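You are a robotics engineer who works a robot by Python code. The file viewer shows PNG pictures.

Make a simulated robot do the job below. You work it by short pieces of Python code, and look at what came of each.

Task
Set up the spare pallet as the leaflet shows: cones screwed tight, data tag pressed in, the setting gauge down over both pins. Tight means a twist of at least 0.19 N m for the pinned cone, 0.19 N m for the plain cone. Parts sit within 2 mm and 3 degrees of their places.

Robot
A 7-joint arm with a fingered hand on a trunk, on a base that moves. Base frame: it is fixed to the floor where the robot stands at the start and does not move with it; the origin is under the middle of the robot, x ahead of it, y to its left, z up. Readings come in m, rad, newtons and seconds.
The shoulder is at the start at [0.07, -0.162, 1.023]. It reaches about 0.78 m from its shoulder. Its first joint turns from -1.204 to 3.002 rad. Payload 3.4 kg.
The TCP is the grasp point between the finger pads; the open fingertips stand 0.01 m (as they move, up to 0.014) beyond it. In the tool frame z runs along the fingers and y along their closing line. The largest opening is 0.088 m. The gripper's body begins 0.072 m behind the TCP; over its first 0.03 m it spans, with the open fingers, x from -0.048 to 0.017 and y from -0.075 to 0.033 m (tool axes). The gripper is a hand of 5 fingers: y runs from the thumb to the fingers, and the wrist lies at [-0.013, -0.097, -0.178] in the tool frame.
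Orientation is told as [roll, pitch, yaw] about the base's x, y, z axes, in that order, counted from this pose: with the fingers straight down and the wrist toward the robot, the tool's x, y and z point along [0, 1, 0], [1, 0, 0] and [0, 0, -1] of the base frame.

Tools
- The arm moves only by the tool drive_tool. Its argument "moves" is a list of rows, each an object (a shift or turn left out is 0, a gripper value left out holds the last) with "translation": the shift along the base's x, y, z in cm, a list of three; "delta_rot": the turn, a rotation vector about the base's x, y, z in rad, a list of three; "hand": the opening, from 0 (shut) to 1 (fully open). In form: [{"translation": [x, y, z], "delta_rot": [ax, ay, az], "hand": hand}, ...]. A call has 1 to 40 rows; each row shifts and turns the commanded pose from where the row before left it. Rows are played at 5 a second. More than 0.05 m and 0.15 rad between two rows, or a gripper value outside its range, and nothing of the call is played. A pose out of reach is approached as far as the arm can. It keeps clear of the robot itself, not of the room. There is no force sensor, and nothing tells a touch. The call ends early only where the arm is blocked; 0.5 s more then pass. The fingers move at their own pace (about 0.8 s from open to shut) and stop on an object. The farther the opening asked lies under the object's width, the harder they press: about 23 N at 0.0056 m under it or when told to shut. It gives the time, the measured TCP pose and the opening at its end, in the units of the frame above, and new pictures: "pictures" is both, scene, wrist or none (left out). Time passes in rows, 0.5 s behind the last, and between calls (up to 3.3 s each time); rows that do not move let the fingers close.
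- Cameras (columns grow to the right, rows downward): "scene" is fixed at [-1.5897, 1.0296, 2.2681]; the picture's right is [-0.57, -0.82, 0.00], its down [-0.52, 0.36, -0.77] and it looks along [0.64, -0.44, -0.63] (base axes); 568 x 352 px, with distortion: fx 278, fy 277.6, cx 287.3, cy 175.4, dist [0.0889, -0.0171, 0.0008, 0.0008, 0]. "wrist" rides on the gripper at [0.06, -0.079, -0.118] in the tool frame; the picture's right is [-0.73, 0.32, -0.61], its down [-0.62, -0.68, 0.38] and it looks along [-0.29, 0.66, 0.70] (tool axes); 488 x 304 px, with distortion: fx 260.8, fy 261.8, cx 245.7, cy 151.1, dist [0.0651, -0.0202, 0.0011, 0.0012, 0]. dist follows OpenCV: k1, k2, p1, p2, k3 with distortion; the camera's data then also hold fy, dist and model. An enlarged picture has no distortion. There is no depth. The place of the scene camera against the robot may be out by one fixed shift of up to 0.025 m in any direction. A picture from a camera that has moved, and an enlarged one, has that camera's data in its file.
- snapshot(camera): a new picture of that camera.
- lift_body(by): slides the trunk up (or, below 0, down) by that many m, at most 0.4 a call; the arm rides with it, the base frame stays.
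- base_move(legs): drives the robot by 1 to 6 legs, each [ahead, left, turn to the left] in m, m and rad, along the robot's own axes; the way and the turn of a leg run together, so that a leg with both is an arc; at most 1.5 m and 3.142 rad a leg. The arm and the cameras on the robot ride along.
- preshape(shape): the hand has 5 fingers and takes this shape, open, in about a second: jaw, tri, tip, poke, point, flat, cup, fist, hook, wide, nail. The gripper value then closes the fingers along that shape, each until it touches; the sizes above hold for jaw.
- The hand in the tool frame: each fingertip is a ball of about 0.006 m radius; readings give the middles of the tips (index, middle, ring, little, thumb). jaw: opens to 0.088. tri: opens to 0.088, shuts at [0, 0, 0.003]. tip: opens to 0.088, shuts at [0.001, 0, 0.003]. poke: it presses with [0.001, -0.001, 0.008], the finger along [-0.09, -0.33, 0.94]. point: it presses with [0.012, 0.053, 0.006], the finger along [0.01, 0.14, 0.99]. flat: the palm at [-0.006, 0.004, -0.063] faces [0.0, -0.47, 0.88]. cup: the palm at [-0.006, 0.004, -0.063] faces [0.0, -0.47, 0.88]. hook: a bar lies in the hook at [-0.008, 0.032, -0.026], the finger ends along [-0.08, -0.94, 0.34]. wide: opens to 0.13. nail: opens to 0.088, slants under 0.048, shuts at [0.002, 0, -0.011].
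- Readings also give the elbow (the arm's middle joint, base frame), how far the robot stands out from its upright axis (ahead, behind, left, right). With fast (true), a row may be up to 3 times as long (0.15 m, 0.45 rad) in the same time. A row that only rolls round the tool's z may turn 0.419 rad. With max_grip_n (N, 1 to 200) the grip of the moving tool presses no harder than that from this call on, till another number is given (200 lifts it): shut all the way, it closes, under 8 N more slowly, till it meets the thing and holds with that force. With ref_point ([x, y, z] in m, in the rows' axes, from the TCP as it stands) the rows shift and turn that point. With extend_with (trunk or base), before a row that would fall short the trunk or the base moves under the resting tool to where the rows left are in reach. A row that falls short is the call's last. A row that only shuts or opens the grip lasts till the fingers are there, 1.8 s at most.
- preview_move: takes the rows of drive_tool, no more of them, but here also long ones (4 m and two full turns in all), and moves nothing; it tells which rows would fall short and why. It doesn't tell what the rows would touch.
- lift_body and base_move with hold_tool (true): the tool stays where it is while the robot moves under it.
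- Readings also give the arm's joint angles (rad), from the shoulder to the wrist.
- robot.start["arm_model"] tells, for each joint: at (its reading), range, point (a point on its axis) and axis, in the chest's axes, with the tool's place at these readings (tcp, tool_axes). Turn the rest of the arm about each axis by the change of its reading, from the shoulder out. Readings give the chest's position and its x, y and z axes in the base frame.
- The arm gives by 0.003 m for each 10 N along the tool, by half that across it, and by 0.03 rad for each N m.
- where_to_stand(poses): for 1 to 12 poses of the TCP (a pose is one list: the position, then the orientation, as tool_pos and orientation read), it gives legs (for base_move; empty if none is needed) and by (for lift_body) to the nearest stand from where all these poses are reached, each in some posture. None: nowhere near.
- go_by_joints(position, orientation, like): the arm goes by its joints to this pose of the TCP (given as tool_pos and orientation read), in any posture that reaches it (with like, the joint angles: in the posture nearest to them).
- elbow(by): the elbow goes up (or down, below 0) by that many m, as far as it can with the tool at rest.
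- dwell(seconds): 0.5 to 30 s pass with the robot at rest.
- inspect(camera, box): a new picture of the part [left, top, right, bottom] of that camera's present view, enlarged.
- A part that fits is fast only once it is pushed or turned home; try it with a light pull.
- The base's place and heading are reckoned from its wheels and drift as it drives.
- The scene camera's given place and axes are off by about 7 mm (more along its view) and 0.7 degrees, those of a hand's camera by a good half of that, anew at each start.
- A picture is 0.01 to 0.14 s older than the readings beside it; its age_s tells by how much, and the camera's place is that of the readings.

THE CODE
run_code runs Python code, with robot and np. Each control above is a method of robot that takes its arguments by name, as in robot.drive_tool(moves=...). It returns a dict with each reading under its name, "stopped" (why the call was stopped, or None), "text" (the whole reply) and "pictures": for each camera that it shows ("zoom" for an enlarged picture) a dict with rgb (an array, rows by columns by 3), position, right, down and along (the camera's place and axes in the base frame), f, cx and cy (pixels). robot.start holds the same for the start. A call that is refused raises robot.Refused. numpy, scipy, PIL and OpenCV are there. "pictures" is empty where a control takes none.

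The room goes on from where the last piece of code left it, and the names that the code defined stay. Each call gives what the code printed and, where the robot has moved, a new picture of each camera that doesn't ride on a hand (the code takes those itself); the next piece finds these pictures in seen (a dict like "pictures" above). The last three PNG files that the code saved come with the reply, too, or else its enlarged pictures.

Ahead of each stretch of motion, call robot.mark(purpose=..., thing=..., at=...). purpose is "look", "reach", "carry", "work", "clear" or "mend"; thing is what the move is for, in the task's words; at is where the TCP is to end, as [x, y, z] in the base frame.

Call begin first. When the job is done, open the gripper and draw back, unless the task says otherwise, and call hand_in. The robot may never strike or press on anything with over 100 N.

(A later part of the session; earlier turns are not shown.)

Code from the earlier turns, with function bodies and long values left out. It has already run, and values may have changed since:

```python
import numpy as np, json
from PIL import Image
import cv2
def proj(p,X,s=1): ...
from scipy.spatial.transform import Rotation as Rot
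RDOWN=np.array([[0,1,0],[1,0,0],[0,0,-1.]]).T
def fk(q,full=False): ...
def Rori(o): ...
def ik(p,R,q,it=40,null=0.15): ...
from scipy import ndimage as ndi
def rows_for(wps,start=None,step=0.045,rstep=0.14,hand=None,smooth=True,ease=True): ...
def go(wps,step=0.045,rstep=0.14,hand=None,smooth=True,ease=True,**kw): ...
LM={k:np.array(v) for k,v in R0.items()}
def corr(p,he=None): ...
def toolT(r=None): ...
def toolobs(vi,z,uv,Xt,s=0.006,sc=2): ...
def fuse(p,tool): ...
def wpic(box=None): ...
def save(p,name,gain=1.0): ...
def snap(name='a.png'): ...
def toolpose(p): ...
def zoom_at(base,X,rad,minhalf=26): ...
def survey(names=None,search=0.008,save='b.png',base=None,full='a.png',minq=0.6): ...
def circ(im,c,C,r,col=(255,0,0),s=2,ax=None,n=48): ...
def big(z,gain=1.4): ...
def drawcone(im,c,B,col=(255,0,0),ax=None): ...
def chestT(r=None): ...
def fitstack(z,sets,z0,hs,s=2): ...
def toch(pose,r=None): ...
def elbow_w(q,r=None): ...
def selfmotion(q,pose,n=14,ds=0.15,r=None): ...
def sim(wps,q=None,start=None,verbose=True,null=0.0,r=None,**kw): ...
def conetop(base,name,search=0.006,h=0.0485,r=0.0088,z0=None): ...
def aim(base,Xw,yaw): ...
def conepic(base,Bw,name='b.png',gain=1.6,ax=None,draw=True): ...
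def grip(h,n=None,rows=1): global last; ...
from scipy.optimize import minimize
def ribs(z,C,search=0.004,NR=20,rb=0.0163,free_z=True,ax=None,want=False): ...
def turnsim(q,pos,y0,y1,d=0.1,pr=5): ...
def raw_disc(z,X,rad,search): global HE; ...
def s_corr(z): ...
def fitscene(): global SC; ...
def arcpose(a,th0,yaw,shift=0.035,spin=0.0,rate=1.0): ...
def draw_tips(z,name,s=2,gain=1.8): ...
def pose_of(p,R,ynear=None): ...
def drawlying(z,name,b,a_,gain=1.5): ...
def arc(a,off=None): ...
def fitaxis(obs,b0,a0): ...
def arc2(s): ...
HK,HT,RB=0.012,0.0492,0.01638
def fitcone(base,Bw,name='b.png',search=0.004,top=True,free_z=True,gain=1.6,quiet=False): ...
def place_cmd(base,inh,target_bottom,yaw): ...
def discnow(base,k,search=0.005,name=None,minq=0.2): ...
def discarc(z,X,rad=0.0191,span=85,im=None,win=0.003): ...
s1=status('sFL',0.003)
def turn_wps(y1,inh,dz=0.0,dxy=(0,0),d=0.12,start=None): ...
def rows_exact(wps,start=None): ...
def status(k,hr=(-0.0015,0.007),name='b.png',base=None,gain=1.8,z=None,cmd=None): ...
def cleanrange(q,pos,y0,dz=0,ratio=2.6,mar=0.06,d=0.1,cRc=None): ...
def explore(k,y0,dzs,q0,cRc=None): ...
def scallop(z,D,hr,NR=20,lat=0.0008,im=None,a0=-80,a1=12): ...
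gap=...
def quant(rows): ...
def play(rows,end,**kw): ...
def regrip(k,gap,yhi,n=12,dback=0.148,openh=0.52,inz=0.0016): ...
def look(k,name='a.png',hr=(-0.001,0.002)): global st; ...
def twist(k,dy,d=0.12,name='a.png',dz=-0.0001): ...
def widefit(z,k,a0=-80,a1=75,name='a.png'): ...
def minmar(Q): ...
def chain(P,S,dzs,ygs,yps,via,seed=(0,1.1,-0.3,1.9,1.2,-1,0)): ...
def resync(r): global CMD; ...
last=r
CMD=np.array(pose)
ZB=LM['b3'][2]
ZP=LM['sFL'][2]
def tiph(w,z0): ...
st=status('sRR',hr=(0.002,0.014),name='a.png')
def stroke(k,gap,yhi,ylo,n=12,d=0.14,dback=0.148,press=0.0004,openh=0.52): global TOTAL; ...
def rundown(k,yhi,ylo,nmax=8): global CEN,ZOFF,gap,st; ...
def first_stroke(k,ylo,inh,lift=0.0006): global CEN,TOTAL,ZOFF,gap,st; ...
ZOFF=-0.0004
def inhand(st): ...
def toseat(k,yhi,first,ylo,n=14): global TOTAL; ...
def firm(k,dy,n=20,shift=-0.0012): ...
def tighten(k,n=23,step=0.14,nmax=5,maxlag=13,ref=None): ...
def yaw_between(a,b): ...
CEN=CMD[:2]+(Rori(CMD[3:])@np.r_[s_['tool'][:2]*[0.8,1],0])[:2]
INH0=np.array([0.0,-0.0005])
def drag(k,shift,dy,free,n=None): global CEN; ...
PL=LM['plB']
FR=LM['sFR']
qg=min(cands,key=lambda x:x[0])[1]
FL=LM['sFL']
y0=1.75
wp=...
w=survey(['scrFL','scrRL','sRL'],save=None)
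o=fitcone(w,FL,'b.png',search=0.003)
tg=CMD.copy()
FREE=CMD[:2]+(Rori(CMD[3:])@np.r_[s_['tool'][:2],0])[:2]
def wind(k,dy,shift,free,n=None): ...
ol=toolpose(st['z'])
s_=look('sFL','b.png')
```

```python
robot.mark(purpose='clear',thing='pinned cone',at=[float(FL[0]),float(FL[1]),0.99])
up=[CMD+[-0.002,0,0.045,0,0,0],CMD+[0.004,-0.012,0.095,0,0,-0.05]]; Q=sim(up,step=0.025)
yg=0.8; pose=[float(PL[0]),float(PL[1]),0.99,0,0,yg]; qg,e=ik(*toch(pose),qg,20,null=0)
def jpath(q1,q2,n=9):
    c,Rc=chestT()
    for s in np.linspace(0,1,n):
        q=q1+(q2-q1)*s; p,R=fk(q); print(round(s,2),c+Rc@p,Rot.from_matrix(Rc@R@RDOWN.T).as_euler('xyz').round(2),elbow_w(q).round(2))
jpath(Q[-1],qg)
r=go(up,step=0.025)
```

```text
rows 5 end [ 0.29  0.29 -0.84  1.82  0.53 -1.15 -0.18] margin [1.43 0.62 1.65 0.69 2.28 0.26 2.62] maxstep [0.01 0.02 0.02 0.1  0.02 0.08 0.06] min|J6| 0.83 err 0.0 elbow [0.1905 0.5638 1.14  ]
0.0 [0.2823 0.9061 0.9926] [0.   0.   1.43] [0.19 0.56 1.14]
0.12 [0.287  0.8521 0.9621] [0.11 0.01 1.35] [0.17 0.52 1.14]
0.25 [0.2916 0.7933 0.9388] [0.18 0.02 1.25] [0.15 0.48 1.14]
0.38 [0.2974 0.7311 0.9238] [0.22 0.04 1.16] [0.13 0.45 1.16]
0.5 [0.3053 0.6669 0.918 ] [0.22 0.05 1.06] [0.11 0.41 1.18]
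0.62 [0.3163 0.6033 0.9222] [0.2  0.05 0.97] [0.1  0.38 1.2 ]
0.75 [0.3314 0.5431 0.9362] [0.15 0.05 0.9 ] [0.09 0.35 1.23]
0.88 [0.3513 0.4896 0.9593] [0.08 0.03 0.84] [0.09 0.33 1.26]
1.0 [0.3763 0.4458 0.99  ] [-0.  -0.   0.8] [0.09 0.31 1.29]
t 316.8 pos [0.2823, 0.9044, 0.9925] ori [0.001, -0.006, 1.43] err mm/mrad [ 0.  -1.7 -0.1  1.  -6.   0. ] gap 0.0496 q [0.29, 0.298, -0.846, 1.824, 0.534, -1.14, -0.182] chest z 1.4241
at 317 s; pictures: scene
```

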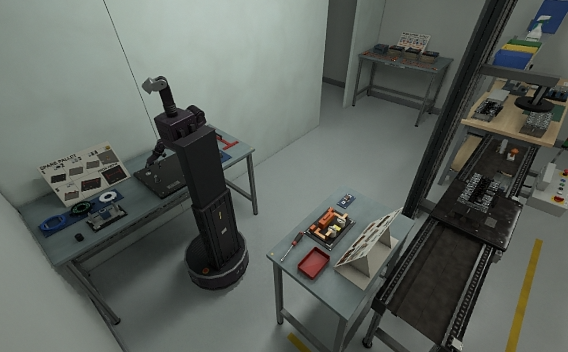

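```python
for yg in(0.0,0.3,0.6,0.9,1.2):
  for via in([0.31,0.68,0.99],[0.36,0.68,0.99]):
    w1_=[[*via,0,0,(1.43+yg)/2],[PL[0]-0.003,PL[1]+0.012,0.985,0,0,yg],[PL[0],PL[1],0.96,0,0,yg]]
    Q0_=sim(w1_,step=0.04,verbose=False); low=[PL[0],PL[1],0.88,0,0,yg]; Q1=sim([low],Q0_[-1],w1_[-1],step=0.014,verbose=False); yp=2.15
    Q2=sim([[PL[0],PL[1],0.925,0,0,yg],[0.365,0.51,0.935,0,0,(yg+yp)/2],[FR[0],FR[1],0.923,0,0,yp],[FR[0],FR[1],0.903,0,0,yp]],Q1[-1],low,step=0.025,verbose=False)
    print(yg,via,minmar(Q0_),np.round(Q1[-1],2),minmar(Q1),np.abs(Q1[:,5]).min().round(2),minmar(Q2),np.round(Q2[-1],2),np.array(cleanrange(Q2[-1],[FR[0],FR[1],0.903],yp)[0]))
```

```text
0.0 [0.31, 0.68, 0.99] (0.26, 0.12) [-0.45  0.65  0.06  1.54  0.33 -0.52  0.53] (0.54, 0.06) 0.52 (0.02, 0.77) [ 1.2   0.83 -2.5   1.24 -0.1   0.66  0.6 ] [-0.7  2.1]
0.0 [0.36, 0.68, 0.99] (0.26, 0.11) [-0.45  0.62  0.09  1.54  0.35 -0.53  0.48] (0.55, 0.06) 0.53 (0.02, 0.88) [ 1.2   0.83 -2.5   1.24 -0.1   0.66  0.6 ] [-0.7  2.1]
0.3 [0.31, 0.68, 0.99] (0.26, 0.13) [-0.43  0.88 -0.18  1.45  0.68 -0.28  0.26] (0.47, 0.06) 0.28 (0.02, 0.71) [ 1.2   0.83 -2.5   1.24 -0.1   0.66  0.6 ] [-0.7  2.1]
0.3 [0.36, 0.68, 0.99] (0.26, 0.13) [-0.44  0.85 -0.14  1.45  0.73 -0.31  0.17] (0.48, 0.06) 0.31 (0.02, 0.86) [ 1.2   0.83 -2.5   1.24 -0.1   0.66  0.6 ] [-0.7  2.1]
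0.6 [0.31, 0.68, 0.99] (0.26, 0.24) [ 0.06  1.2  -1.1   1.34  1.06  0.12  0.13] (0.58, 0.15) 0.02 (0.17, 0.39) [ 1.14  0.88 -2.35  1.24 -0.29  0.68  0.72] [-0.6  3.1]
0.6 [0.36, 0.68, 0.99] (0.26, 0.22) [ 0.12  1.21 -1.2   1.34  1.19  0.15  0.04] (0.54, 0.33) 0.05 (0.17, 0.32) [ 0.23  0.83 -0.65  1.24  1.62 -1.23 -1.91] [-0.9  2.4]
0.9 [0.31, 0.68, 0.99] (0.26, 0.63) [-0.25  0.98 -0.35  1.21  2.06 -0.5  -1.46] (0.65, 0.07) 0.34 (0.21, 0.11) [ 0.26  0.85 -0.71  1.24  1.65 -1.2  -1.91] [-1.1  2.4]
0.9 [0.36, 0.68, 0.99] (0.26, 0.38) [-0.28  0.92 -0.23  1.21  1.92 -0.56 -1.41] (0.6, 0.07) 0.42 (0.16, 0.11) [ 0.22  0.82 -0.63  1.24  1.6  -1.25 -1.91] [-0.9  2.2]
1.2 [0.31, 0.68, 0.99] (0.26, 0.34) [-0.12  0.96 -0.39  1.05  2.07 -0.77 -1.75] (0.64, 0.07) 0.65 (0.21, 0.11) [ 0.26  0.86 -0.72  1.24  1.66 -1.2  -1.91] [-1.1  2.4]
1.2 [0.36, 0.68, 0.99] (0.26, 0.24) [-0.14  0.92 -0.3   1.05  1.98 -0.81 -1.72] (0.6, 0.07) 0.7 (0.17, 0.11) [ 0.23  0.83 -0.65  1.24  1.62 -1.23 -1.91] [-0.9  2.4]
at 317 s; pictures: none, as the robot has not moved
```

```python
robot.mark(purpose='reach',thing='plain cone',at=[float(PL[0]),float(PL[1]),0.879])
yg=1.25
w1_=[[0.36,0.68,0.99,0,0,1.36],[PL[0]-0.002,PL[1]+0.012,0.982,0,0,yg],[PL[0],PL[1],0.96,0,0,yg]]
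Q=sim(w1_,step=0.036); r=go(w1_,step=0.036)
w=survey(['sFR','b1','b2','b3','scrFR','scrRR']); print(w['tcp']-CMD[:3]); f=conetop(w,'plB',0.005,HT,0.0088); o=fitcone(w,np.r_[f[0][:2],ZB],'c.png',search=0.0015)
Q=sim([[PL[0],PL[1],0.88,0,0,yg]],step=0.014)
```

```text
rows 16 end [-0.36  1.17 -0.2   1.41  2.05 -0.75 -1.54] margin [0.72 0.69 1.72 0.6  0.79 0.26 1.46] maxstep [0.1  0.09 0.09 0.09 0.19 0.07 0.18] min|J6| 0.59 err 0.0 elbow [0.1501 0.3202 1.2958]
t 321.0 pos [0.3759, 0.4432, 0.9602] ori [0.0, 0.001, 1.257] err mm/mrad [-0.4 -2.6  0.2  0.   1.   7. ] gap 0.0496 q [-0.361, 1.162, -0.195, 1.405, 2.037, -0.757, -1.539] chest z 1.4258
16 sFR d mm [ 0.23 -0.37] r 18.94 q 1.0
16 b2 d mm [ 0.23 -0.34] r 3.42 q 0.97
[-0.0002 -0.0028  0.0001]
plB [0.3761 0.4453 0.9182] 8.77 0.88
  knurl [0.3764 0.4456 0.8808] phase 10.1 ribs 14 in tool [ 0.47  2.64 79.3 ]  free dz -1.76 | top-knurl [-0.25 -0.23] r 8.80 q 0.92
rows 7 end [-0.1   0.91 -0.31  1.02  1.96 -0.86 -1.76] margin [0.8  1.31 2.26 0.99 0.83 0.56 1.24] maxstep [0.04 0.04 0.02 0.07 0.02 0.02 0.05] min|J6| 0.75 err 0.0 elbow [0.1572 0.3675 1.2264]
at 321 s; pictures: scene, a.png, b.png, c.png
```

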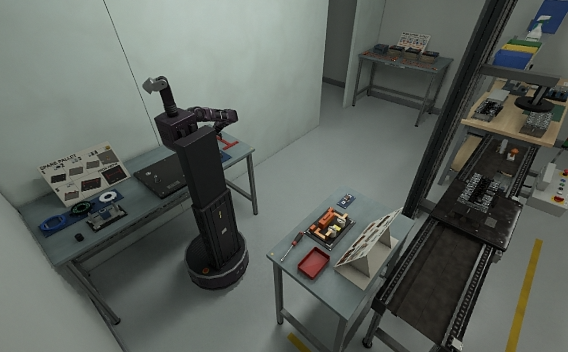

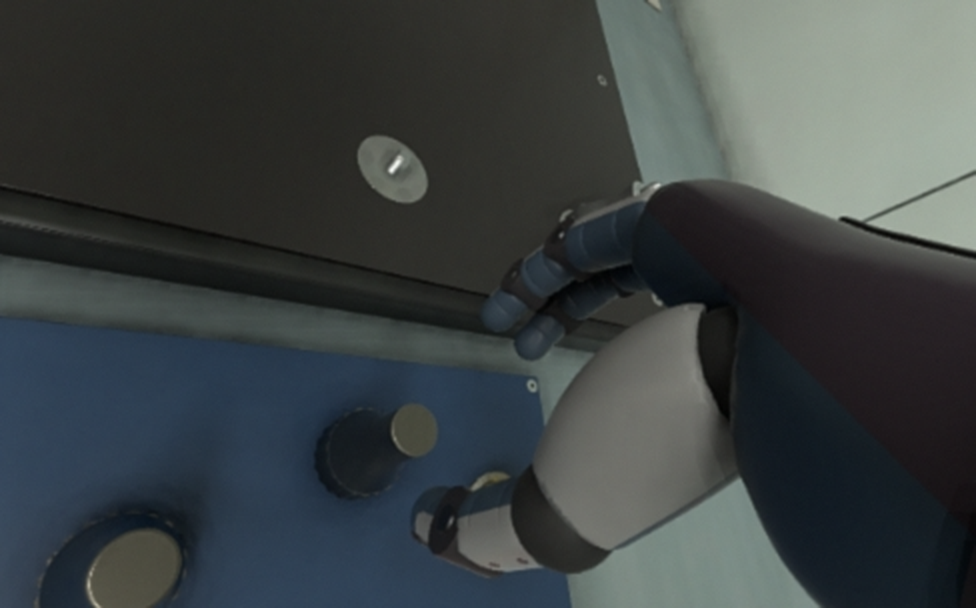

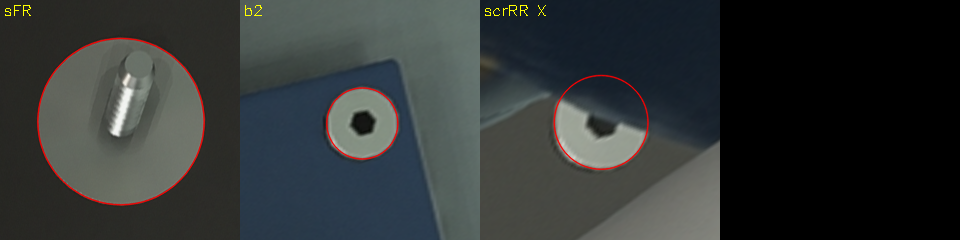

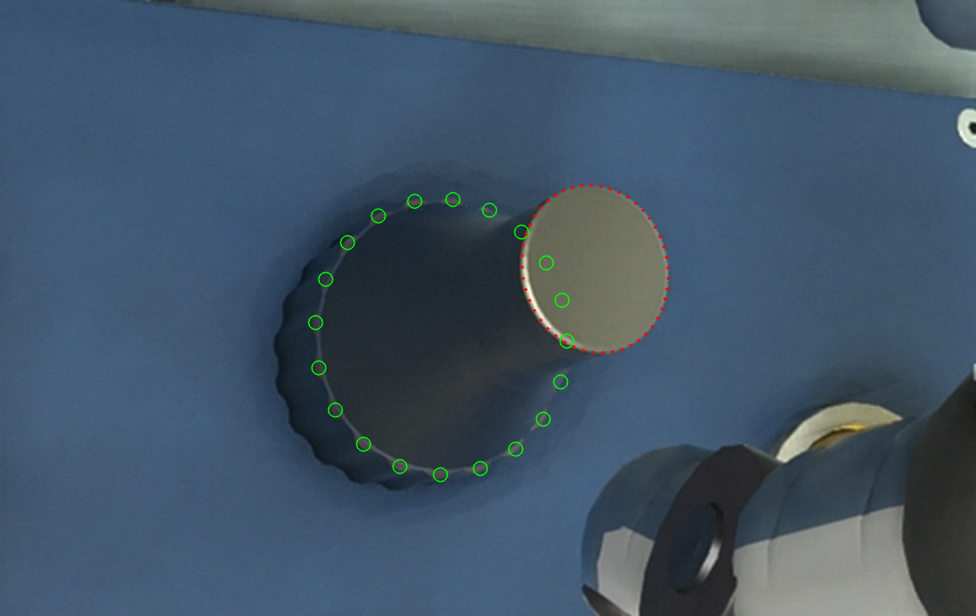

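```python
LM['plB']=np.r_[o['kn'][:2],ZB]
tg=aim(w,LM['plB']-Rori([0,0,yg])@np.array([-0.0002,-0.0002,0.0102]),yg)
r=go([tg],step=0.016,hand=0.56)
w=snap('a.png'); o0=fitcone(w,LM['plB'],'b.png',search=0.0025,gain=2.2); print('tip heights',tiph(w,ZB))
```

```text
t 322.6 pos [0.3746, 0.4486, 0.8799] ori [0.001, 0.001, 1.257] err mm/mrad [-1.9 -0.1  1.   1.   1.   7. ] gap 0.0491 q [-0.117, 0.904, -0.293, 1.037, 1.939, -0.862, -1.752] chest z 1.4258
  knurl [0.3764 0.4469 0.8808] phase 12.4 ribs 7 in tool [-2.2  -0.35 -1.56]  free dz -2.49 | top-knurl [ -1.89 -14.38] r 9.90 q 0.15
tip heights [7.5 7.7 8.8]
at 323 s; pictures: scene, a.png, b.png
```

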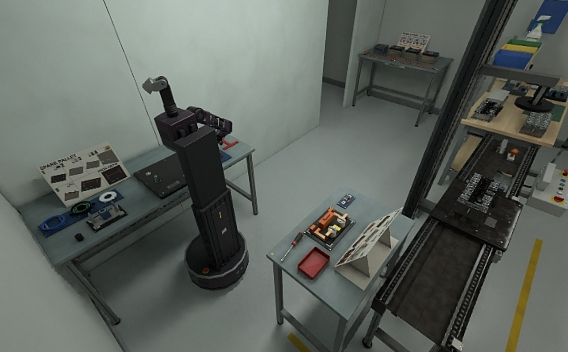

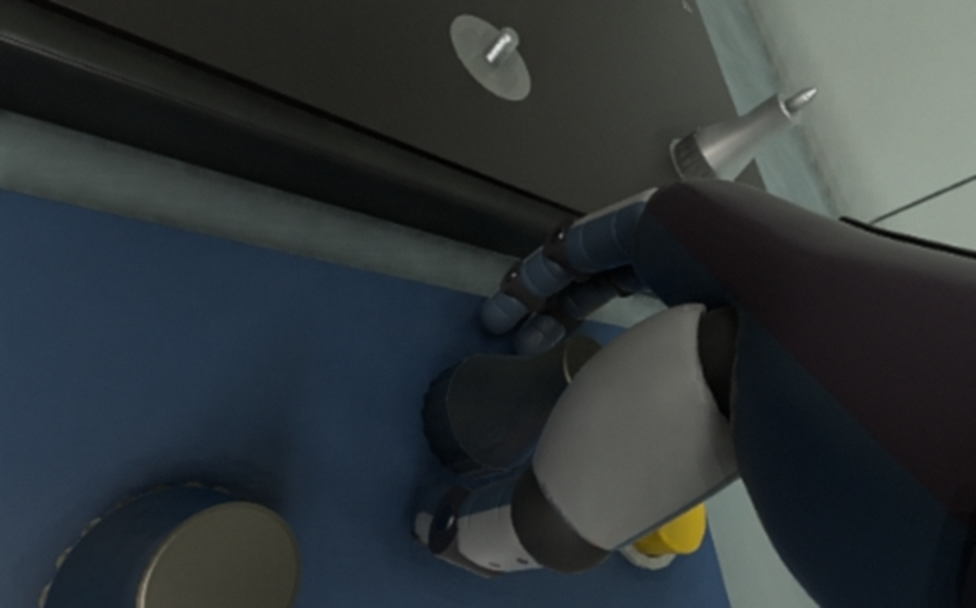

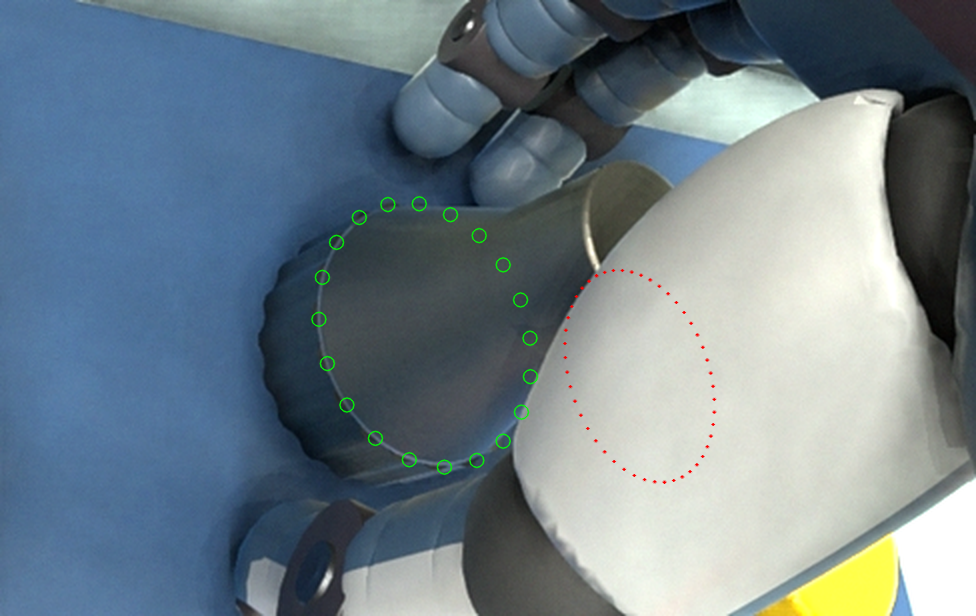

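```python
def edgefit(z,B,search=0.002,a0=-80,a1=12,im=None,htop=0.0126,hr=None,wtop=0.5):
    """bottom centre of a cone from its scalloped rims; hr=None: free xy at B's height, else free height on B's axis"""
    c=corr(z); g_=np.log(cv2.GaussianBlur(z['rgb'].astype(np.float32).mean(2),(0,0),0.7)+6); B=np.array(B,float)
    az=np.arctan2(*(c['position']-B)[[1,0]]); t=az+np.radians(np.linspace(a0,a1,130)); er=np.c_[np.cos(t),np.sin(t),0*t]; side=np.array([-np.sin(az),np.cos(az),0]); fw=np.array([np.cos(az),np.sin(az),0]) if hr is None else np.array([0,0,1.])
    def samp(P):
        d=P-c['position']; dz=d@c['along']; return ndi.map_coordinates(g_,[c['cy']+c['f']*(d@c['down'])/dz,c['cx']+c['f']*(d@c['right'])/dz],order=1,mode='nearest')
    def curve(a,ph,l,hh):
        u=np.abs(((t-ph)*20/(2*np.pi)+0.5)%1-0.5)*2; return B+fw*a+side*l+[0,0,hh]+(0.0168-0.00085*(0.5*u+0.25*(1-np.cos(np.pi*u))))[:,None]*er
    def sc(a,ph,l):
        P=curve(a,ph,l,htop); x=samp(P-er*0.00025)-samp(P+er*0.00025); P=curve(a,ph,l,0); y=np.abs(samp(P-er*0.00025)-samp(P+er*0.00025))
        return wtop*np.tanh(np.clip(x,-0.1,None)/0.35).mean()+np.tanh(y/0.7).mean()
    As=np.arange(-search,search,0.00025) if hr is None else np.arange(hr[0],hr[1],0.0003); Ls=np.arange(-search,search+1e-6,0.0005) if hr is None else(-0.0004,0,0.0004)
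    b=max((sc(a,ph,l),a,ph,l) for a in As for ph in np.arange(0,np.pi/10,0.052) for l in Ls)
    o=minimize(lambda x:-sc(b[1]+x[0]*1e-3,b[2]+x[1]*0.05,b[3]+x[2]*1e-3)+(0 if hr is None else 0.05*(b[3]*1e3+x[2])**2),np.zeros(3),method='Nelder-Mead',options={'initial_simplex':np.vstack([np.zeros(3),np.diag([.2,.4,.2])]),'xatol':5e-3,'fatol':1e-4})
    a,ph,l=b[1]+o.x[0]*1e-3,b[2]+o.x[1]*0.05,b[3]+o.x[2]*1e-3
    if im is not None:
        for hh in(0,htop):
            for P_ in curve(a,ph,l,hh)[::3]: uv=proj(c,P_,2); cv2.circle(im,(int(uv[0]*16),int(uv[1]*16)),14,(0,255,0),-1,cv2.LINE_AA,4)
    return B+fw*a+side*l,a,ph%(np.pi/10),l,-o.fun
def scallop(z,D,hr,im=None):
    _,h,ph,l,q=edgefit(z,D,hr=hr,im=im); return h,ph,l,q
BIAS=0.0
status('sFL',name=None,z=s_['z']); status('sFL',name=None,z=s1['z'])
def incone(w,B,name='b.png',search=0.002,gain=2.2,a1=12):
    z=zoom_at(w,np.array(B)+[0,0,0.012],0.022); im=big(z,gain); C,a,ph,l,q=edgefit(z,B,search,im=im,a1=a1); Image.fromarray(im).save(name)
    tl=w['Rt'].T@(C+[0,0,HK]-w['tcp']); print('  bottom',C,'in tool',np.round(tl*1000,2),'q',round(q,2)); return C,tl
C,tl=incone(w,LM['plB'],'c.png',0.003,a1=40)
tg=CMD.copy(); tg[:3]+=w['Rt']@np.array([tl[0]*0.9,tl[1]+0.0003,0.0005])
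r=play(rows_for([tg],hand=0.48)+[{'hand':0.0}],tg,max_grip_n=12); print(r['fingertips'])
w=snap('a.png'); C,INH=incone(w,C); print('tip heights',tiph(w,ZB))
```

```text
sFL gap -0.22 side 0.06 | phase 6.7 (q 0.48, rim 60) | disc-LM [-0.3 -0.8] | in tool [ 2.8 -1.  -2.1] | tcp-cmd [-98.9 467.8  19.3]
  sFL gap 4.91 side -0.15 | phase 7.4 (q 0.61, rim 42) | disc-LM [-0.1  0.4] | in tool [-0.8 -0.6 -1.5] | tcp-cmd [-102.3  467.6   25. ]
  bottom [0.3757 0.4464 0.8688] in tool [-1.71 -1.02 -1.56] q 0.74
t 324.3 pos [0.3759, 0.446, 0.8776] ori [0.0, 0.001, 1.257] err mm/mrad [-1.8 -1.5 -0.8  0.   1.   7. ] gap 0.0283 q [-0.106, 0.901, -0.295, 1.023, 1.937, -0.867, -1.758] chest z 1.4258
[[0.0071, 0.0174, 0.0031], [-0.0071, 0.0164, 0.0025], [-0.0206, -0.0061, -0.0463], [-0.0301, -0.0074, -0.0528], [0.0004, -0.024, 0.002]]
  bottom [0.3749 0.4431 0.8688] in tool [ 0.75 -2.77 -3.15] q 0.69
tip heights [5.7 6.3 6.9]
at 324 s; pictures: scene, c.png, a.png, b.png
```

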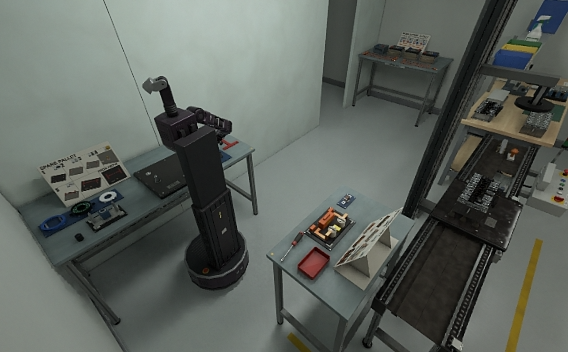

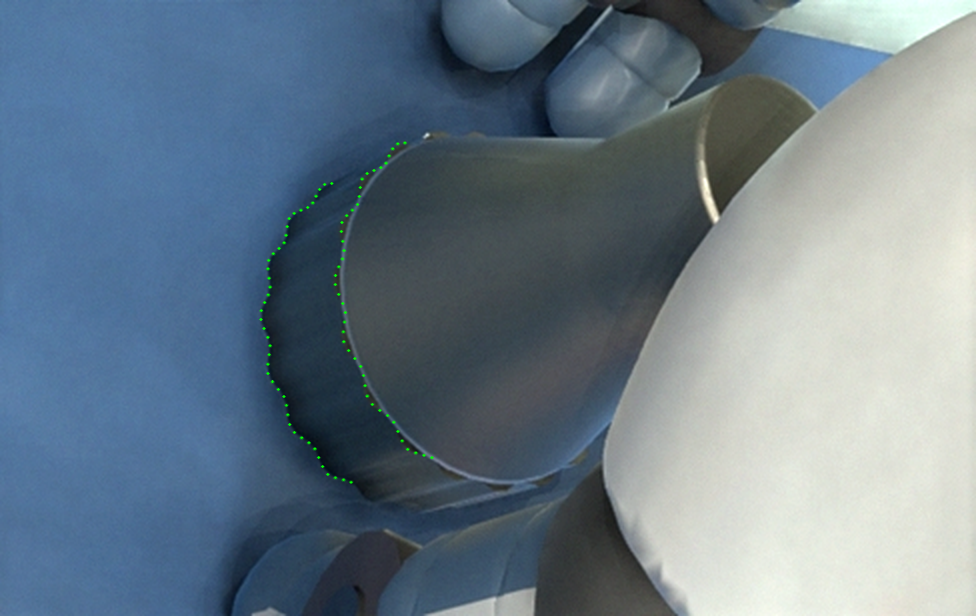

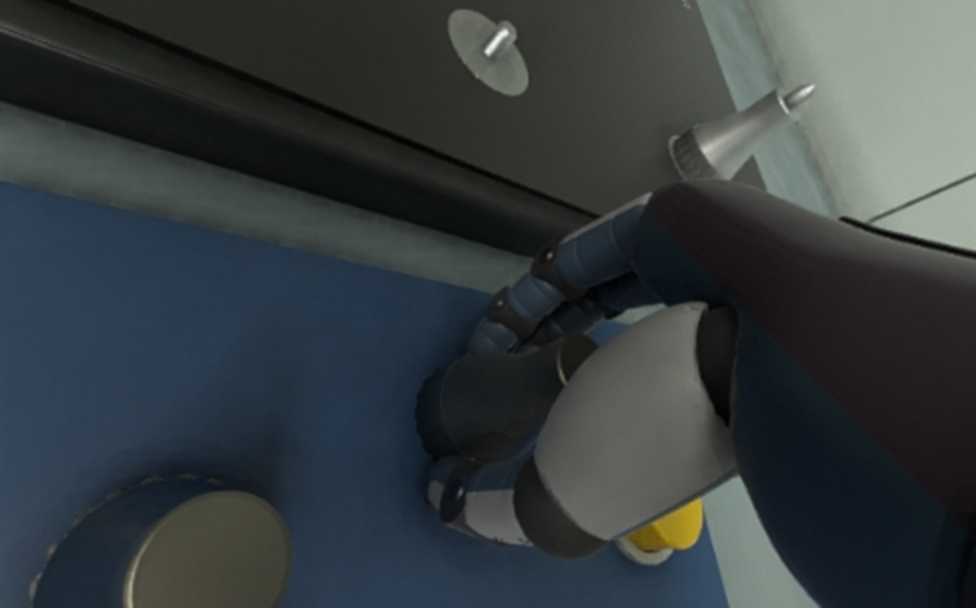

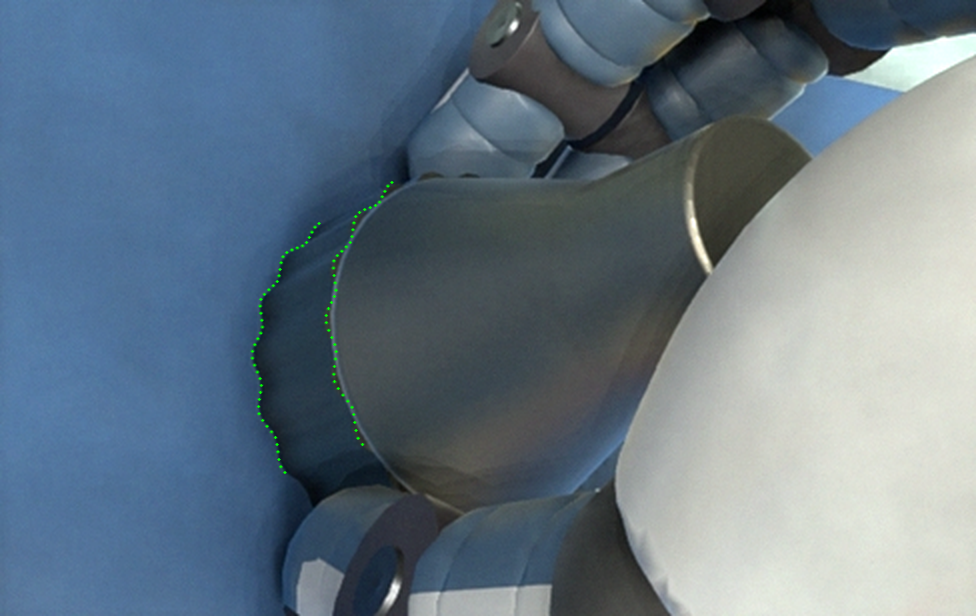

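```python
robot.mark(purpose='carry',thing='plain cone',at=[float(FR[0]),float(FR[1]),float(ZP+0.016)])
tg=CMD+[0,0,0.008,0,0,0]
r=play([{'hand':0.0},{'translation':[0,0,0.1]},{'translation':[0,0,0.2]},{'translation':[0,0,0.5]}],tg); print(r['fingertips'])
w=snap('a.png'); INH[2]=-0.0028; C,INH=incone(w,w['tcp']+w['Rt']@INH-[0,0,HK],search=0.003); print(C[2]-ZB)
```

```text
t 325.7 pos [0.378, 0.4475, 0.8856] ori [0.0, 0.001, 1.257] err mm/mrad [ 0.3 -0.  -0.8  0.   1.   7. ] gap 0.0244 q [-0.124, 0.922, -0.29, 1.066, 1.936, -0.859, -1.724] chest z 1.4258
[[0.0081, 0.0163, 0.0023], [-0.0074, 0.0158, 0.0032], [-0.0212, -0.0058, -0.054], [-0.0303, -0.0055, -0.0585], [-0.0003, -0.0219, 0.0019]]
  bottom [0.3767 0.4455 0.8766] in tool [ 1.06 -2.62 -2.8 ] q 0.38
0.00779036787050702
at 326 s; pictures: scene, a.png, b.png
```

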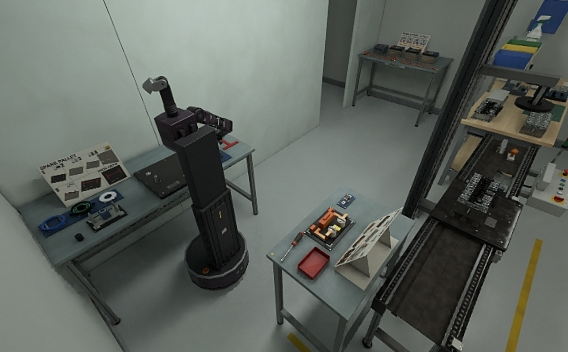

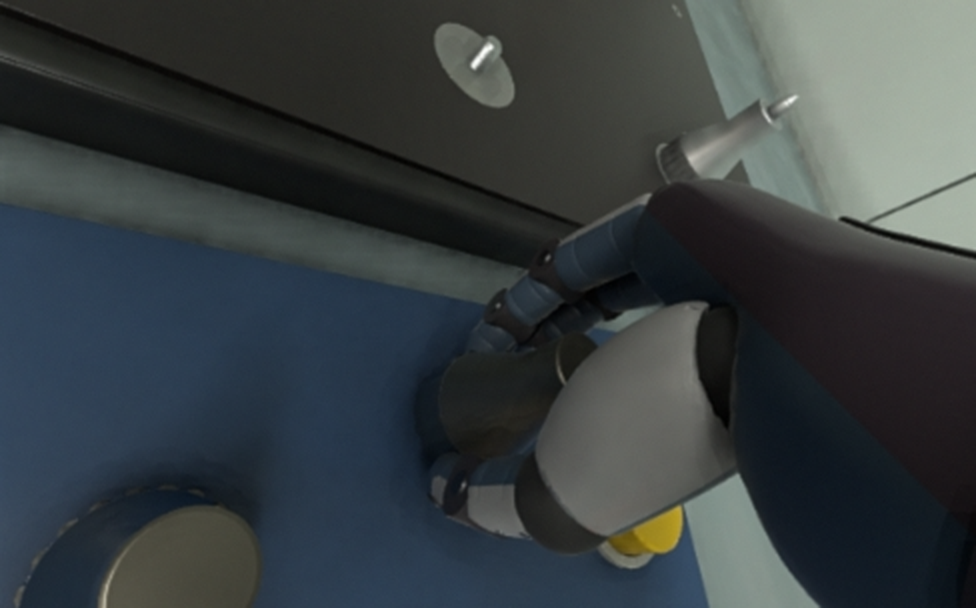

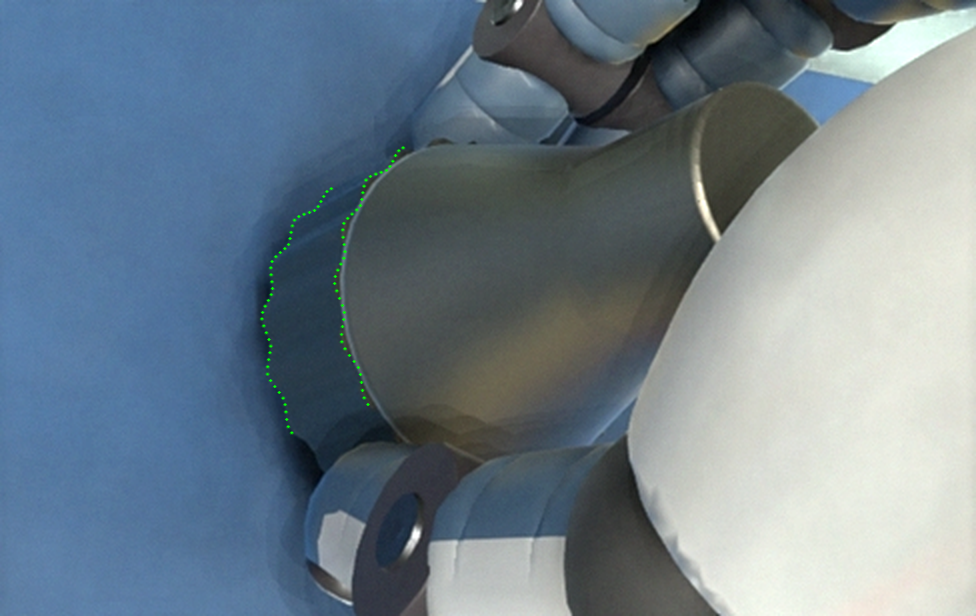

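```python
yp=2.2; t1=place_cmd(w,INH,FR+[0,0,0.024],yp)
wpc=[CMD+[-0.001,0.006,0.028,0,0,0.1],[0.366,0.51,0.93,0,0,1.7],t1]; Q=sim(wpc,step=0.025,rstep=0.12)
r=go(wpc,step=0.025,rstep=0.12); print(r['fingertips'],r["joints allow a turn about the tool's z of"])
w=survey(['sFR','scrFR','sRL','scrRM','scrFL'],minq=0.4)
C,INH=incone(w,w['tcp']+w['Rt']@INH-[0,0,HK],'c.png',search=0.002); D=discnow(w,'sFR'); print((C-D)*1000)
```

```text
rows 10 end [ 0.23  0.86 -0.64  1.32  1.6  -1.28 -1.88] margin [1.   1.26 1.93 1.03 0.92 0.13 1.13] maxstep [0.06 0.04 0.05 0.07 0.05 0.06 0.04] min|J6| 0.86 err 0.0 elbow [0.2135 0.406  1.2208]
t 328.2 pos [0.3538, 0.5828, 0.9226] ori [-0.001, -0.002, 2.201] err mm/mrad [-0.3  0.4  0.3 -1.  -2.   1. ] gap 0.0229 q [0.267, 0.888, -0.716, 1.323, 1.648, -1.239, -1.876] chest z 1.4264
[[0.0078, 0.0164, 0.0031], [-0.0077, 0.0156, 0.0035], [-0.0216, -0.003, -0.0551], [-0.031, -0.0037, -0.0593], [-0.0003, -0.0219, 0.0019]] [1.047, -2.793]
17 sFR d mm [-0.19  0.2 ] r 18.82 q 0.54
17 scrFR d mm [0.53 0.6 ] r 5.08 q 1.0
17 scrFL d mm [ 0.74 -1.13] r 5.14 q 0.86
  bottom [0.3554 0.5794 0.9131] in tool [ 0.64 -2.5  -2.8 ] q 0.85
  disc sFR [0.3554 0.58   0.8885] r 18.8 q 0.53
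[ 0.0512 -0.5784 24.5921]
at 328 s; pictures: scene, a.png, b.png, c.png
```

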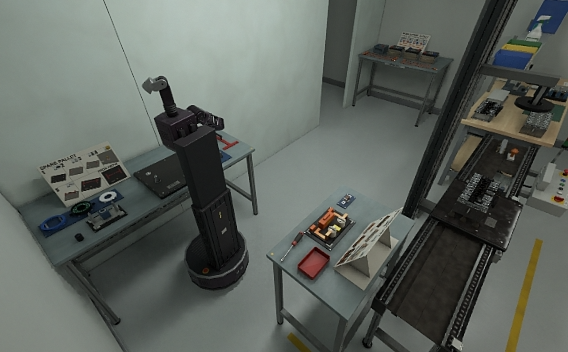

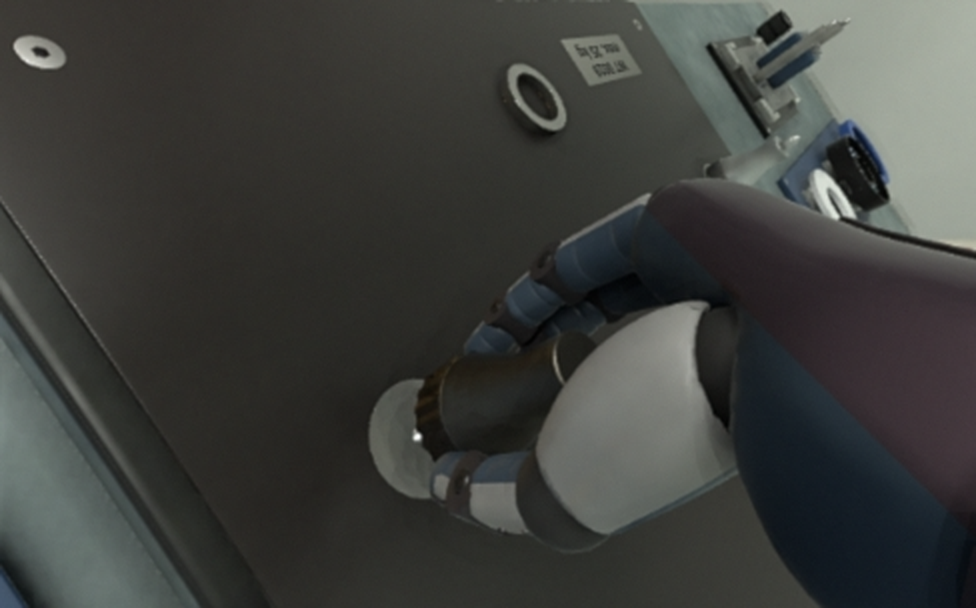

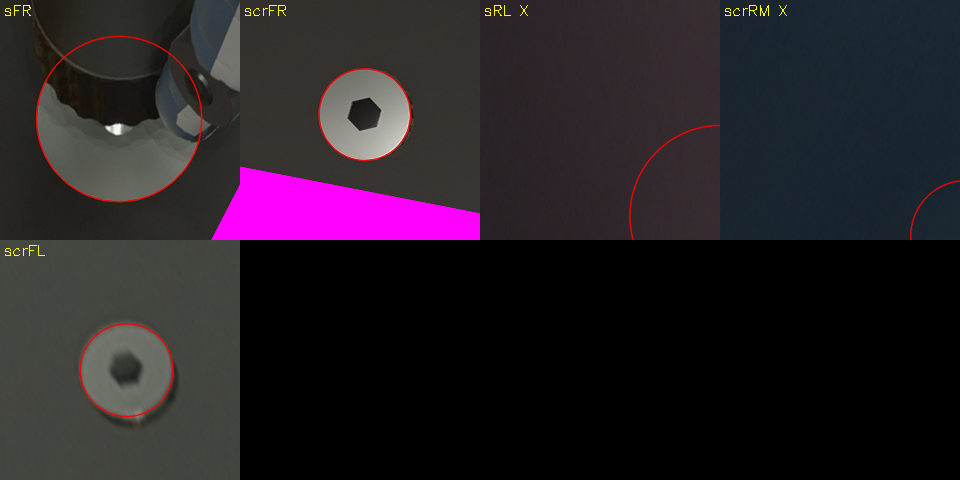

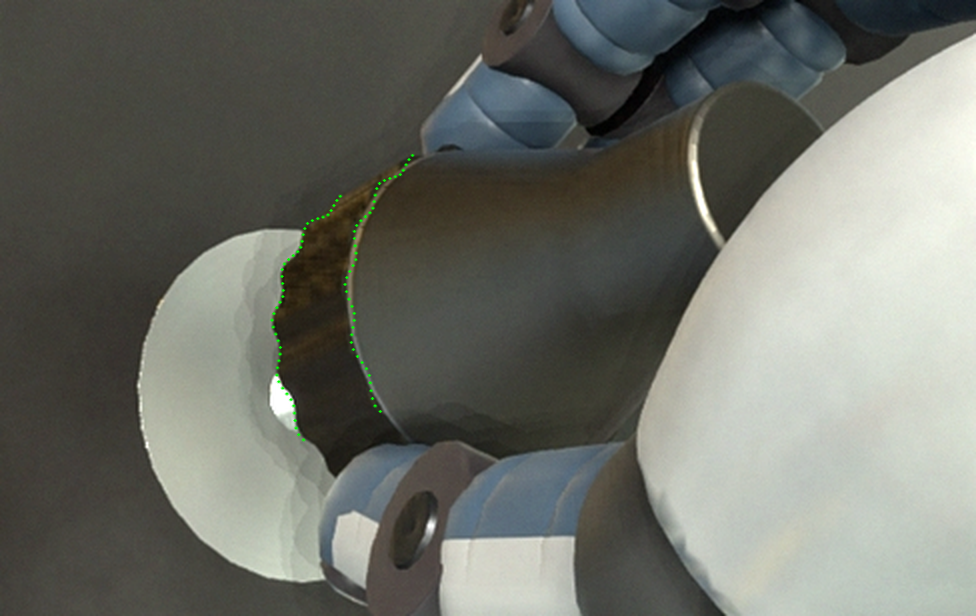

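```python
zsock1=save(wpic([243,25,292,74]),'c.png',1.5)
D=np.array([0.3555,0.5806,ZP-0.0005])
t1=place_cmd(w,INH,D+[0,0,0.015],CMD[5]); t2=t1-[0,0,0.0118,0,0,0]
r=play(rows_for([t1],step=0.005)+rows_for([t2],t1,step=0.002,ease=False),t2); print(r['fingertips'])
st=status('sFR',hr=(0.002,0.014),name='a.png')
```

```text
t 330.3 pos [0.3553, 0.5825, 0.9024] ori [-0.003, -0.002, 2.201] err mm/mrad [ 1.1 -1.1  2.2 -3.  -2.   1. ] gap 0.023 q [0.278, 0.836, -0.724, 1.225, 1.634, -1.232, -1.937] chest z 1.4248
[[0.0064, 0.0151, 0.0036], [-0.0082, 0.0143, 0.0029], [-0.0216, -0.003, -0.0551], [-0.031, -0.0037, -0.0593], [-0.0002, -0.0226, 0.0032]]
  sFR gap 4.99 side -0.04 | phase 7.4 (q 0.74, rim 43) | disc-LM [ 0.6 -0.1] | in tool [ 0.6 -2.6 -2.6] | tcp-cmd [ 1.  -1.4  2.7]
at 330 s; pictures: scene, c.png, a.png
```

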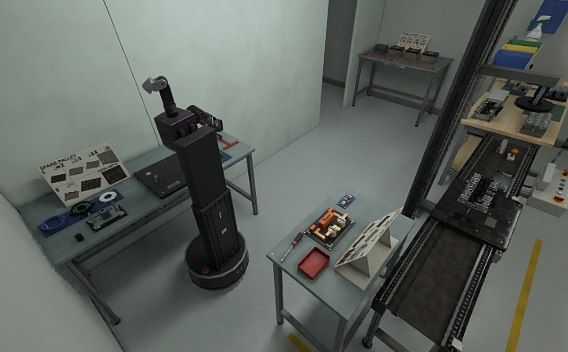

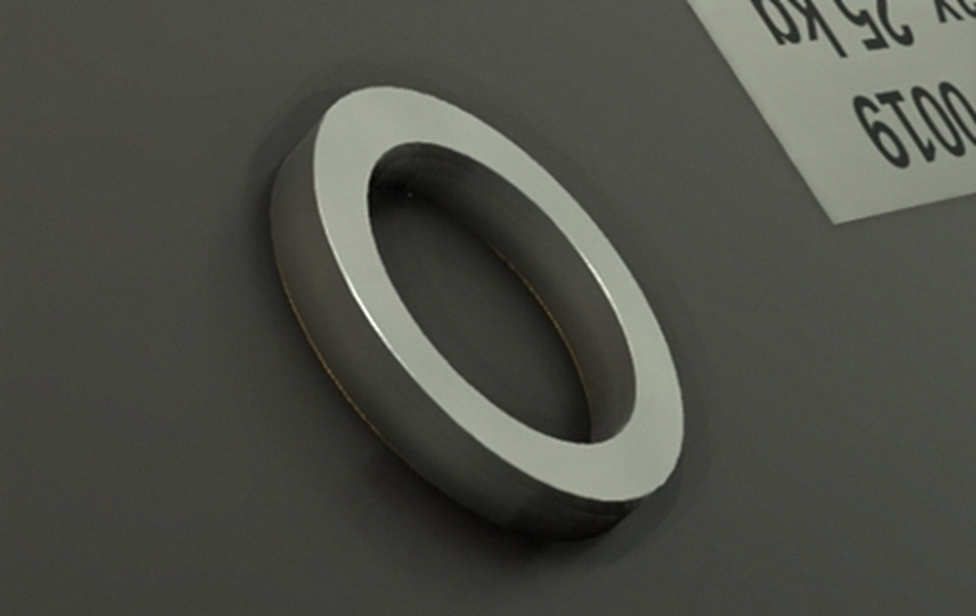

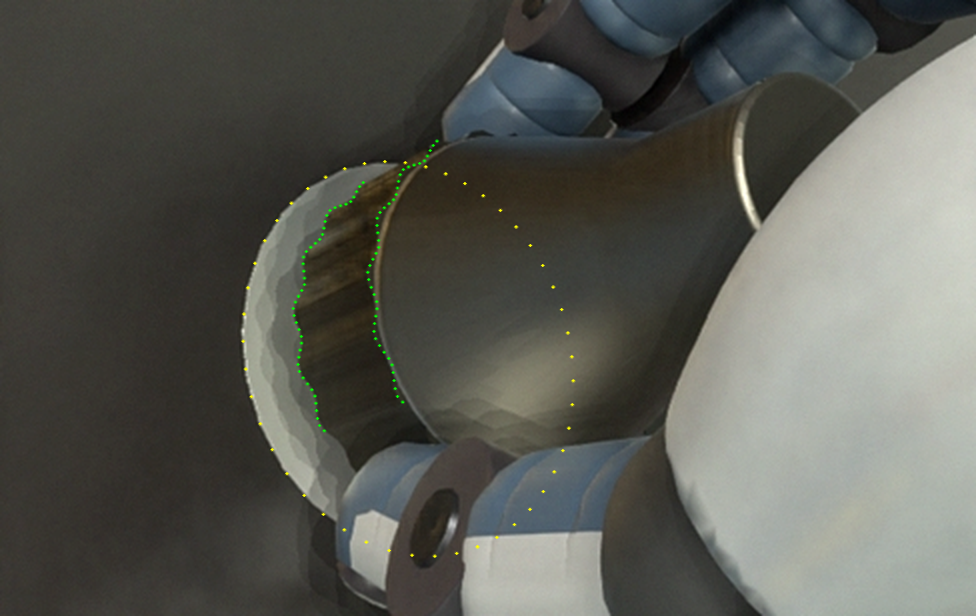

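```python
print(last["joints allow a turn about the tool's z of"])
wp=turn_wps(-0.9,np.array([0.0006,-0.0026]),dz=0.001,d=0.135); Q=sim(wp,rstep=0.14,smooth=False); print(np.round(np.c_[Q[::2],[elbow_w(q) for q in Q[::2]]],2))
print(robot.preview_move(moves=rows_exact(wp))['text'])
```

```text
[1.047, -2.793]
rows 23 end [-0.12 -0.31  0.42  1.74 -0.75 -1.08  0.96] margin [0.76 0.09 1.84 0.69 1.19 0.18 1.06] maxstep [0.08 0.12 0.13 0.05 0.24 0.11 0.3 ] min|J6| 0.43 err 0.0 elbow [0.0283 0.6629 1.1256]
[[ 0.28  0.83 -0.73  1.21  1.63 -1.23 -1.94  0.22  0.42  1.22]
 [ 0.2   0.86 -0.67  1.28  1.66 -1.1  -1.79  0.21  0.4   1.22]
 [ 0.08  0.9  -0.61  1.37  1.67 -0.9  -1.56  0.19  0.39  1.22]
 [-0.02  0.93 -0.57  1.47  1.61 -0.68 -1.28  0.17  0.37  1.23]
 [-0.1   0.96 -0.57  1.57  1.38 -0.47 -0.83  0.16  0.36  1.23]
 [-0.24  0.87 -0.4   1.66  0.9  -0.47 -0.27  0.12  0.37  1.22]
 [-0.36  0.65 -0.16  1.73  0.55 -0.61  0.02  0.08  0.4   1.18]
 [-0.39  0.42  0.01  1.79  0.27 -0.75  0.21  0.04  0.44  1.15]
 [-0.37  0.21  0.12  1.82  0.01 -0.85  0.37  0.01  0.5   1.13]
 [-0.32  0.01  0.22  1.82 -0.23 -0.93  0.53  0.    0.56  1.12]
 [-0.24 -0.16  0.31  1.8  -0.47 -0.99  0.7   0.01  0.61  1.12]
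 [-0.15 -0.28  0.4   1.75 -0.7  -1.06  0.91  0.02  0.65  1.12]]
every row is in reach
fingertips at the last pose, as now bent (base frame): [[0.371, 0.571, 0.897], [0.358, 0.562, 0.897], [0.338, 0.567, 0.955], [0.329, 0.562, 0.959], [0.341, 0.596, 0.897]]
at 330 s; pictures: scene
```

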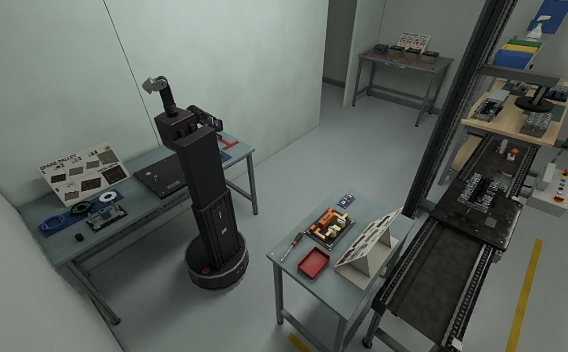

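```python
SLOW=None
def turn_wps(y1,inh,dz=0.0,dxy=(0,0),d=0.12,start=None):
    s=np.array(CMD if start is None else start); cen=s[:3]+Rori(s[3:])@np.r_[inh[:2],0]; out=[]
    ys=np.linspace(s[5],y1,200); dens=np.ones(200)/d
    if SLOW is not None: dens*=1+SLOW[2]*np.exp(-((ys-SLOW[0])/SLOW[1])**2)
    T=np.r_[0,np.cumsum((dens[1:]+dens[:-1])/2*np.abs(np.diff(ys)))]; n=max(1,int(np.ceil(T[-1]))); w=np.ones(n+(1 if n>=4 else 0))
    if n>=4: w[0]=w[-1]=0.5
    for u in np.interp(np.cumsum(w)/w.sum()*T[-1],T,np.linspace(0,1,200)):
        y=s[5]+(y1-s[5])*u; out.append(np.r_[cen+np.array([*dxy,dz])*u-Rori([0,0,y])@np.r_[inh[:2],0],0,0,y])
    return out
SLOW=(1.0,0.4,0.9)
robot.mark(purpose='work',thing='plain cone',at=[float(FR[0]),float(FR[1]),float(ZP+0.011)])
first_stroke('sFR',-0.65,np.array([0.0006,-0.0026]),lift=0.0012)
```

```text
rows 21 end [-0.21 -0.21  0.34  1.79 -0.56 -1.02  0.77] margin [0.76 0.19 1.84 0.69 1.19 0.18 1.06] maxstep [0.08 0.12 0.13 0.05 0.24 0.11 0.31] min|J6| 0.43 err 0.0 elbow [0.0129 0.6272 1.1214]
t 336.0 pos [0.3561, 0.5784, 0.9018] ori [0.005, 0.0, -0.64] err mm/mrad [-0.8 -0.7  0.4  5.   0.  10. ] gap 0.0242 q [-0.274, 0.049, 0.08, 1.798, -0.483, -1.164, 1.063] chest z 1.4249
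  sFR gap 4.37 side -0.05 | phase 5.2 (q 0.86, rim 42) | disc-LM [0.2 0.1] | in tool [ 0.9 -1.6 -2.6] | tcp-cmd [-0.4 -0.8  0.9]
[0.524, -1.571] CEN-LM [-0.354   1.3156]
at 336 s; pictures: scene, a.png
```

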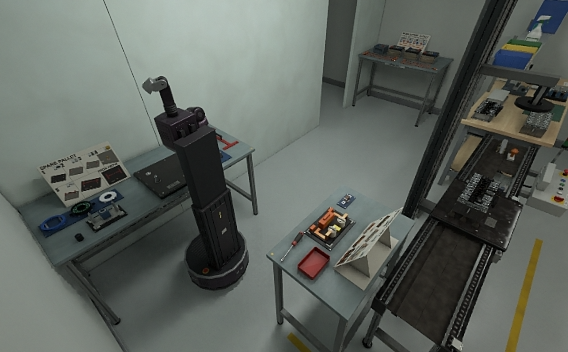

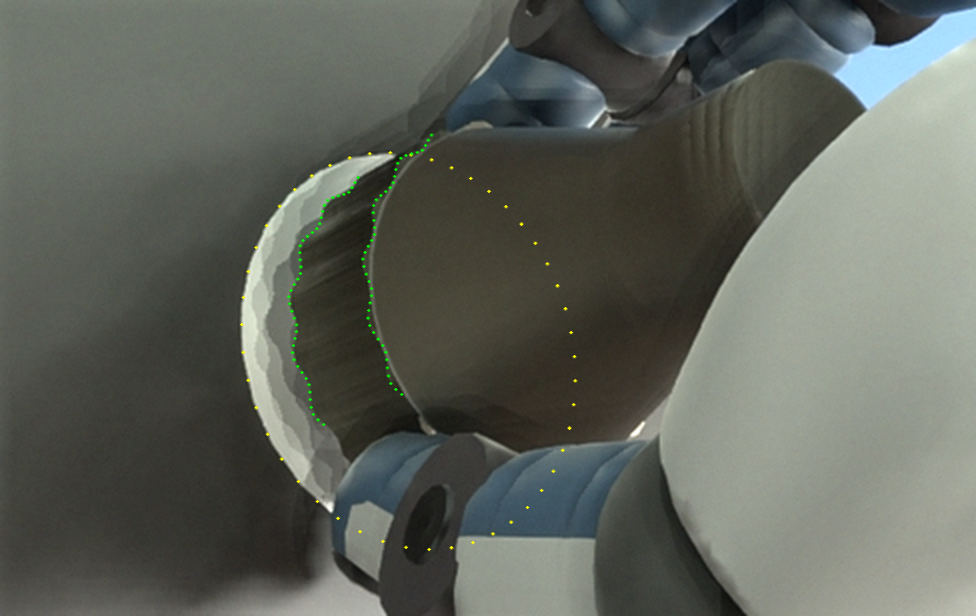

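```python
def rundown(k,yhi,ylo,nmax=8):
    global gap,st,ZOFF,CEN
    for i in range(nmax):
        r=stroke(k,gap,yhi,ylo)
        if r['stopped']: break
        st=status(k,hr=(gap-0.0018,gap+0.0012),name='a.png'); prog=gap-st['h']; gap=st['h']
        ZOFF+=0.5*(st['tool'][2]+0.0018)
        CEN=CEN+0.25*(st['z']['Rt']@np.r_[st['tool'][:2]-INH0,0])[:2]
        print('     total',round(TOTAL,2),'progress',round(prog*1000,2),last["joints allow a turn about the tool's z of"])
        if prog<0.00015 or TOTAL+(yhi-ylo)>24.7 or abs(st['tool'][2]+0.0018)>0.0028 or np.linalg.norm(st['tool'][:2])>0.003: break
    print('ZOFF',ZOFF,'CEN-LM',(CEN-LM[k][:2])*1000)
wp=turn_wps(2.25,INH0,d=0.148); Q=sim(wp,rstep=0.148,smooth=False); print(np.round(np.c_[Q[::2],[elbow_w(q) for q in Q[::2]]],2))
ZOFF=0.0003; CEN=CEN+np.array([0.0003,-0.0006])
if np.abs(Q[:,5]).min()>0.25: rundown('sFR',2.25,-0.65,1)
```

```text
rows 21 end [ 1.21  0.78 -2.55  1.19 -0.09  0.72  0.55] margin [0.77 0.45 0.02 0.69 1.5  0.24 1.94] maxstep [0.71 0.11 0.96 0.05 0.35 0.3  0.31] min|J6| 0.13 err 0.0 elbow [0.334  0.4712 1.3214]
[[-0.26  0.05  0.08  1.79 -0.49 -1.17  1.07  0.02  0.56  1.12]
 [-0.32  0.15  0.04  1.81 -0.35 -1.07  0.94  0.02  0.52  1.13]
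 [-0.36  0.32 -0.03  1.82 -0.15 -0.94  0.79  0.03  0.47  1.14]
 [-0.38  0.52 -0.13  1.81  0.06 -0.78  0.64  0.05  0.42  1.16]
 [-0.34  0.73 -0.28  1.76  0.28 -0.6   0.47  0.09  0.38  1.19]
 [-0.21  0.94 -0.54  1.7   0.55 -0.4   0.26  0.14  0.36  1.23]
 [ 0.19  1.12 -1.11  1.61  1.01 -0.17 -0.14  0.2   0.36  1.27]
 [ 1.11  1.02 -2.39  1.51  1.06  0.26  0.01  0.3   0.41  1.33]
 [ 1.2   0.92 -2.55  1.4   0.59  0.4   0.35  0.32  0.43  1.33]
 [ 1.21  0.86 -2.55  1.3   0.2   0.54  0.53  0.32  0.45  1.33]
 [ 1.21  0.79 -2.55  1.21 -0.04  0.69  0.55  0.33  0.47  1.32]]
at 336 s; pictures: none, as the robot has not moved
```

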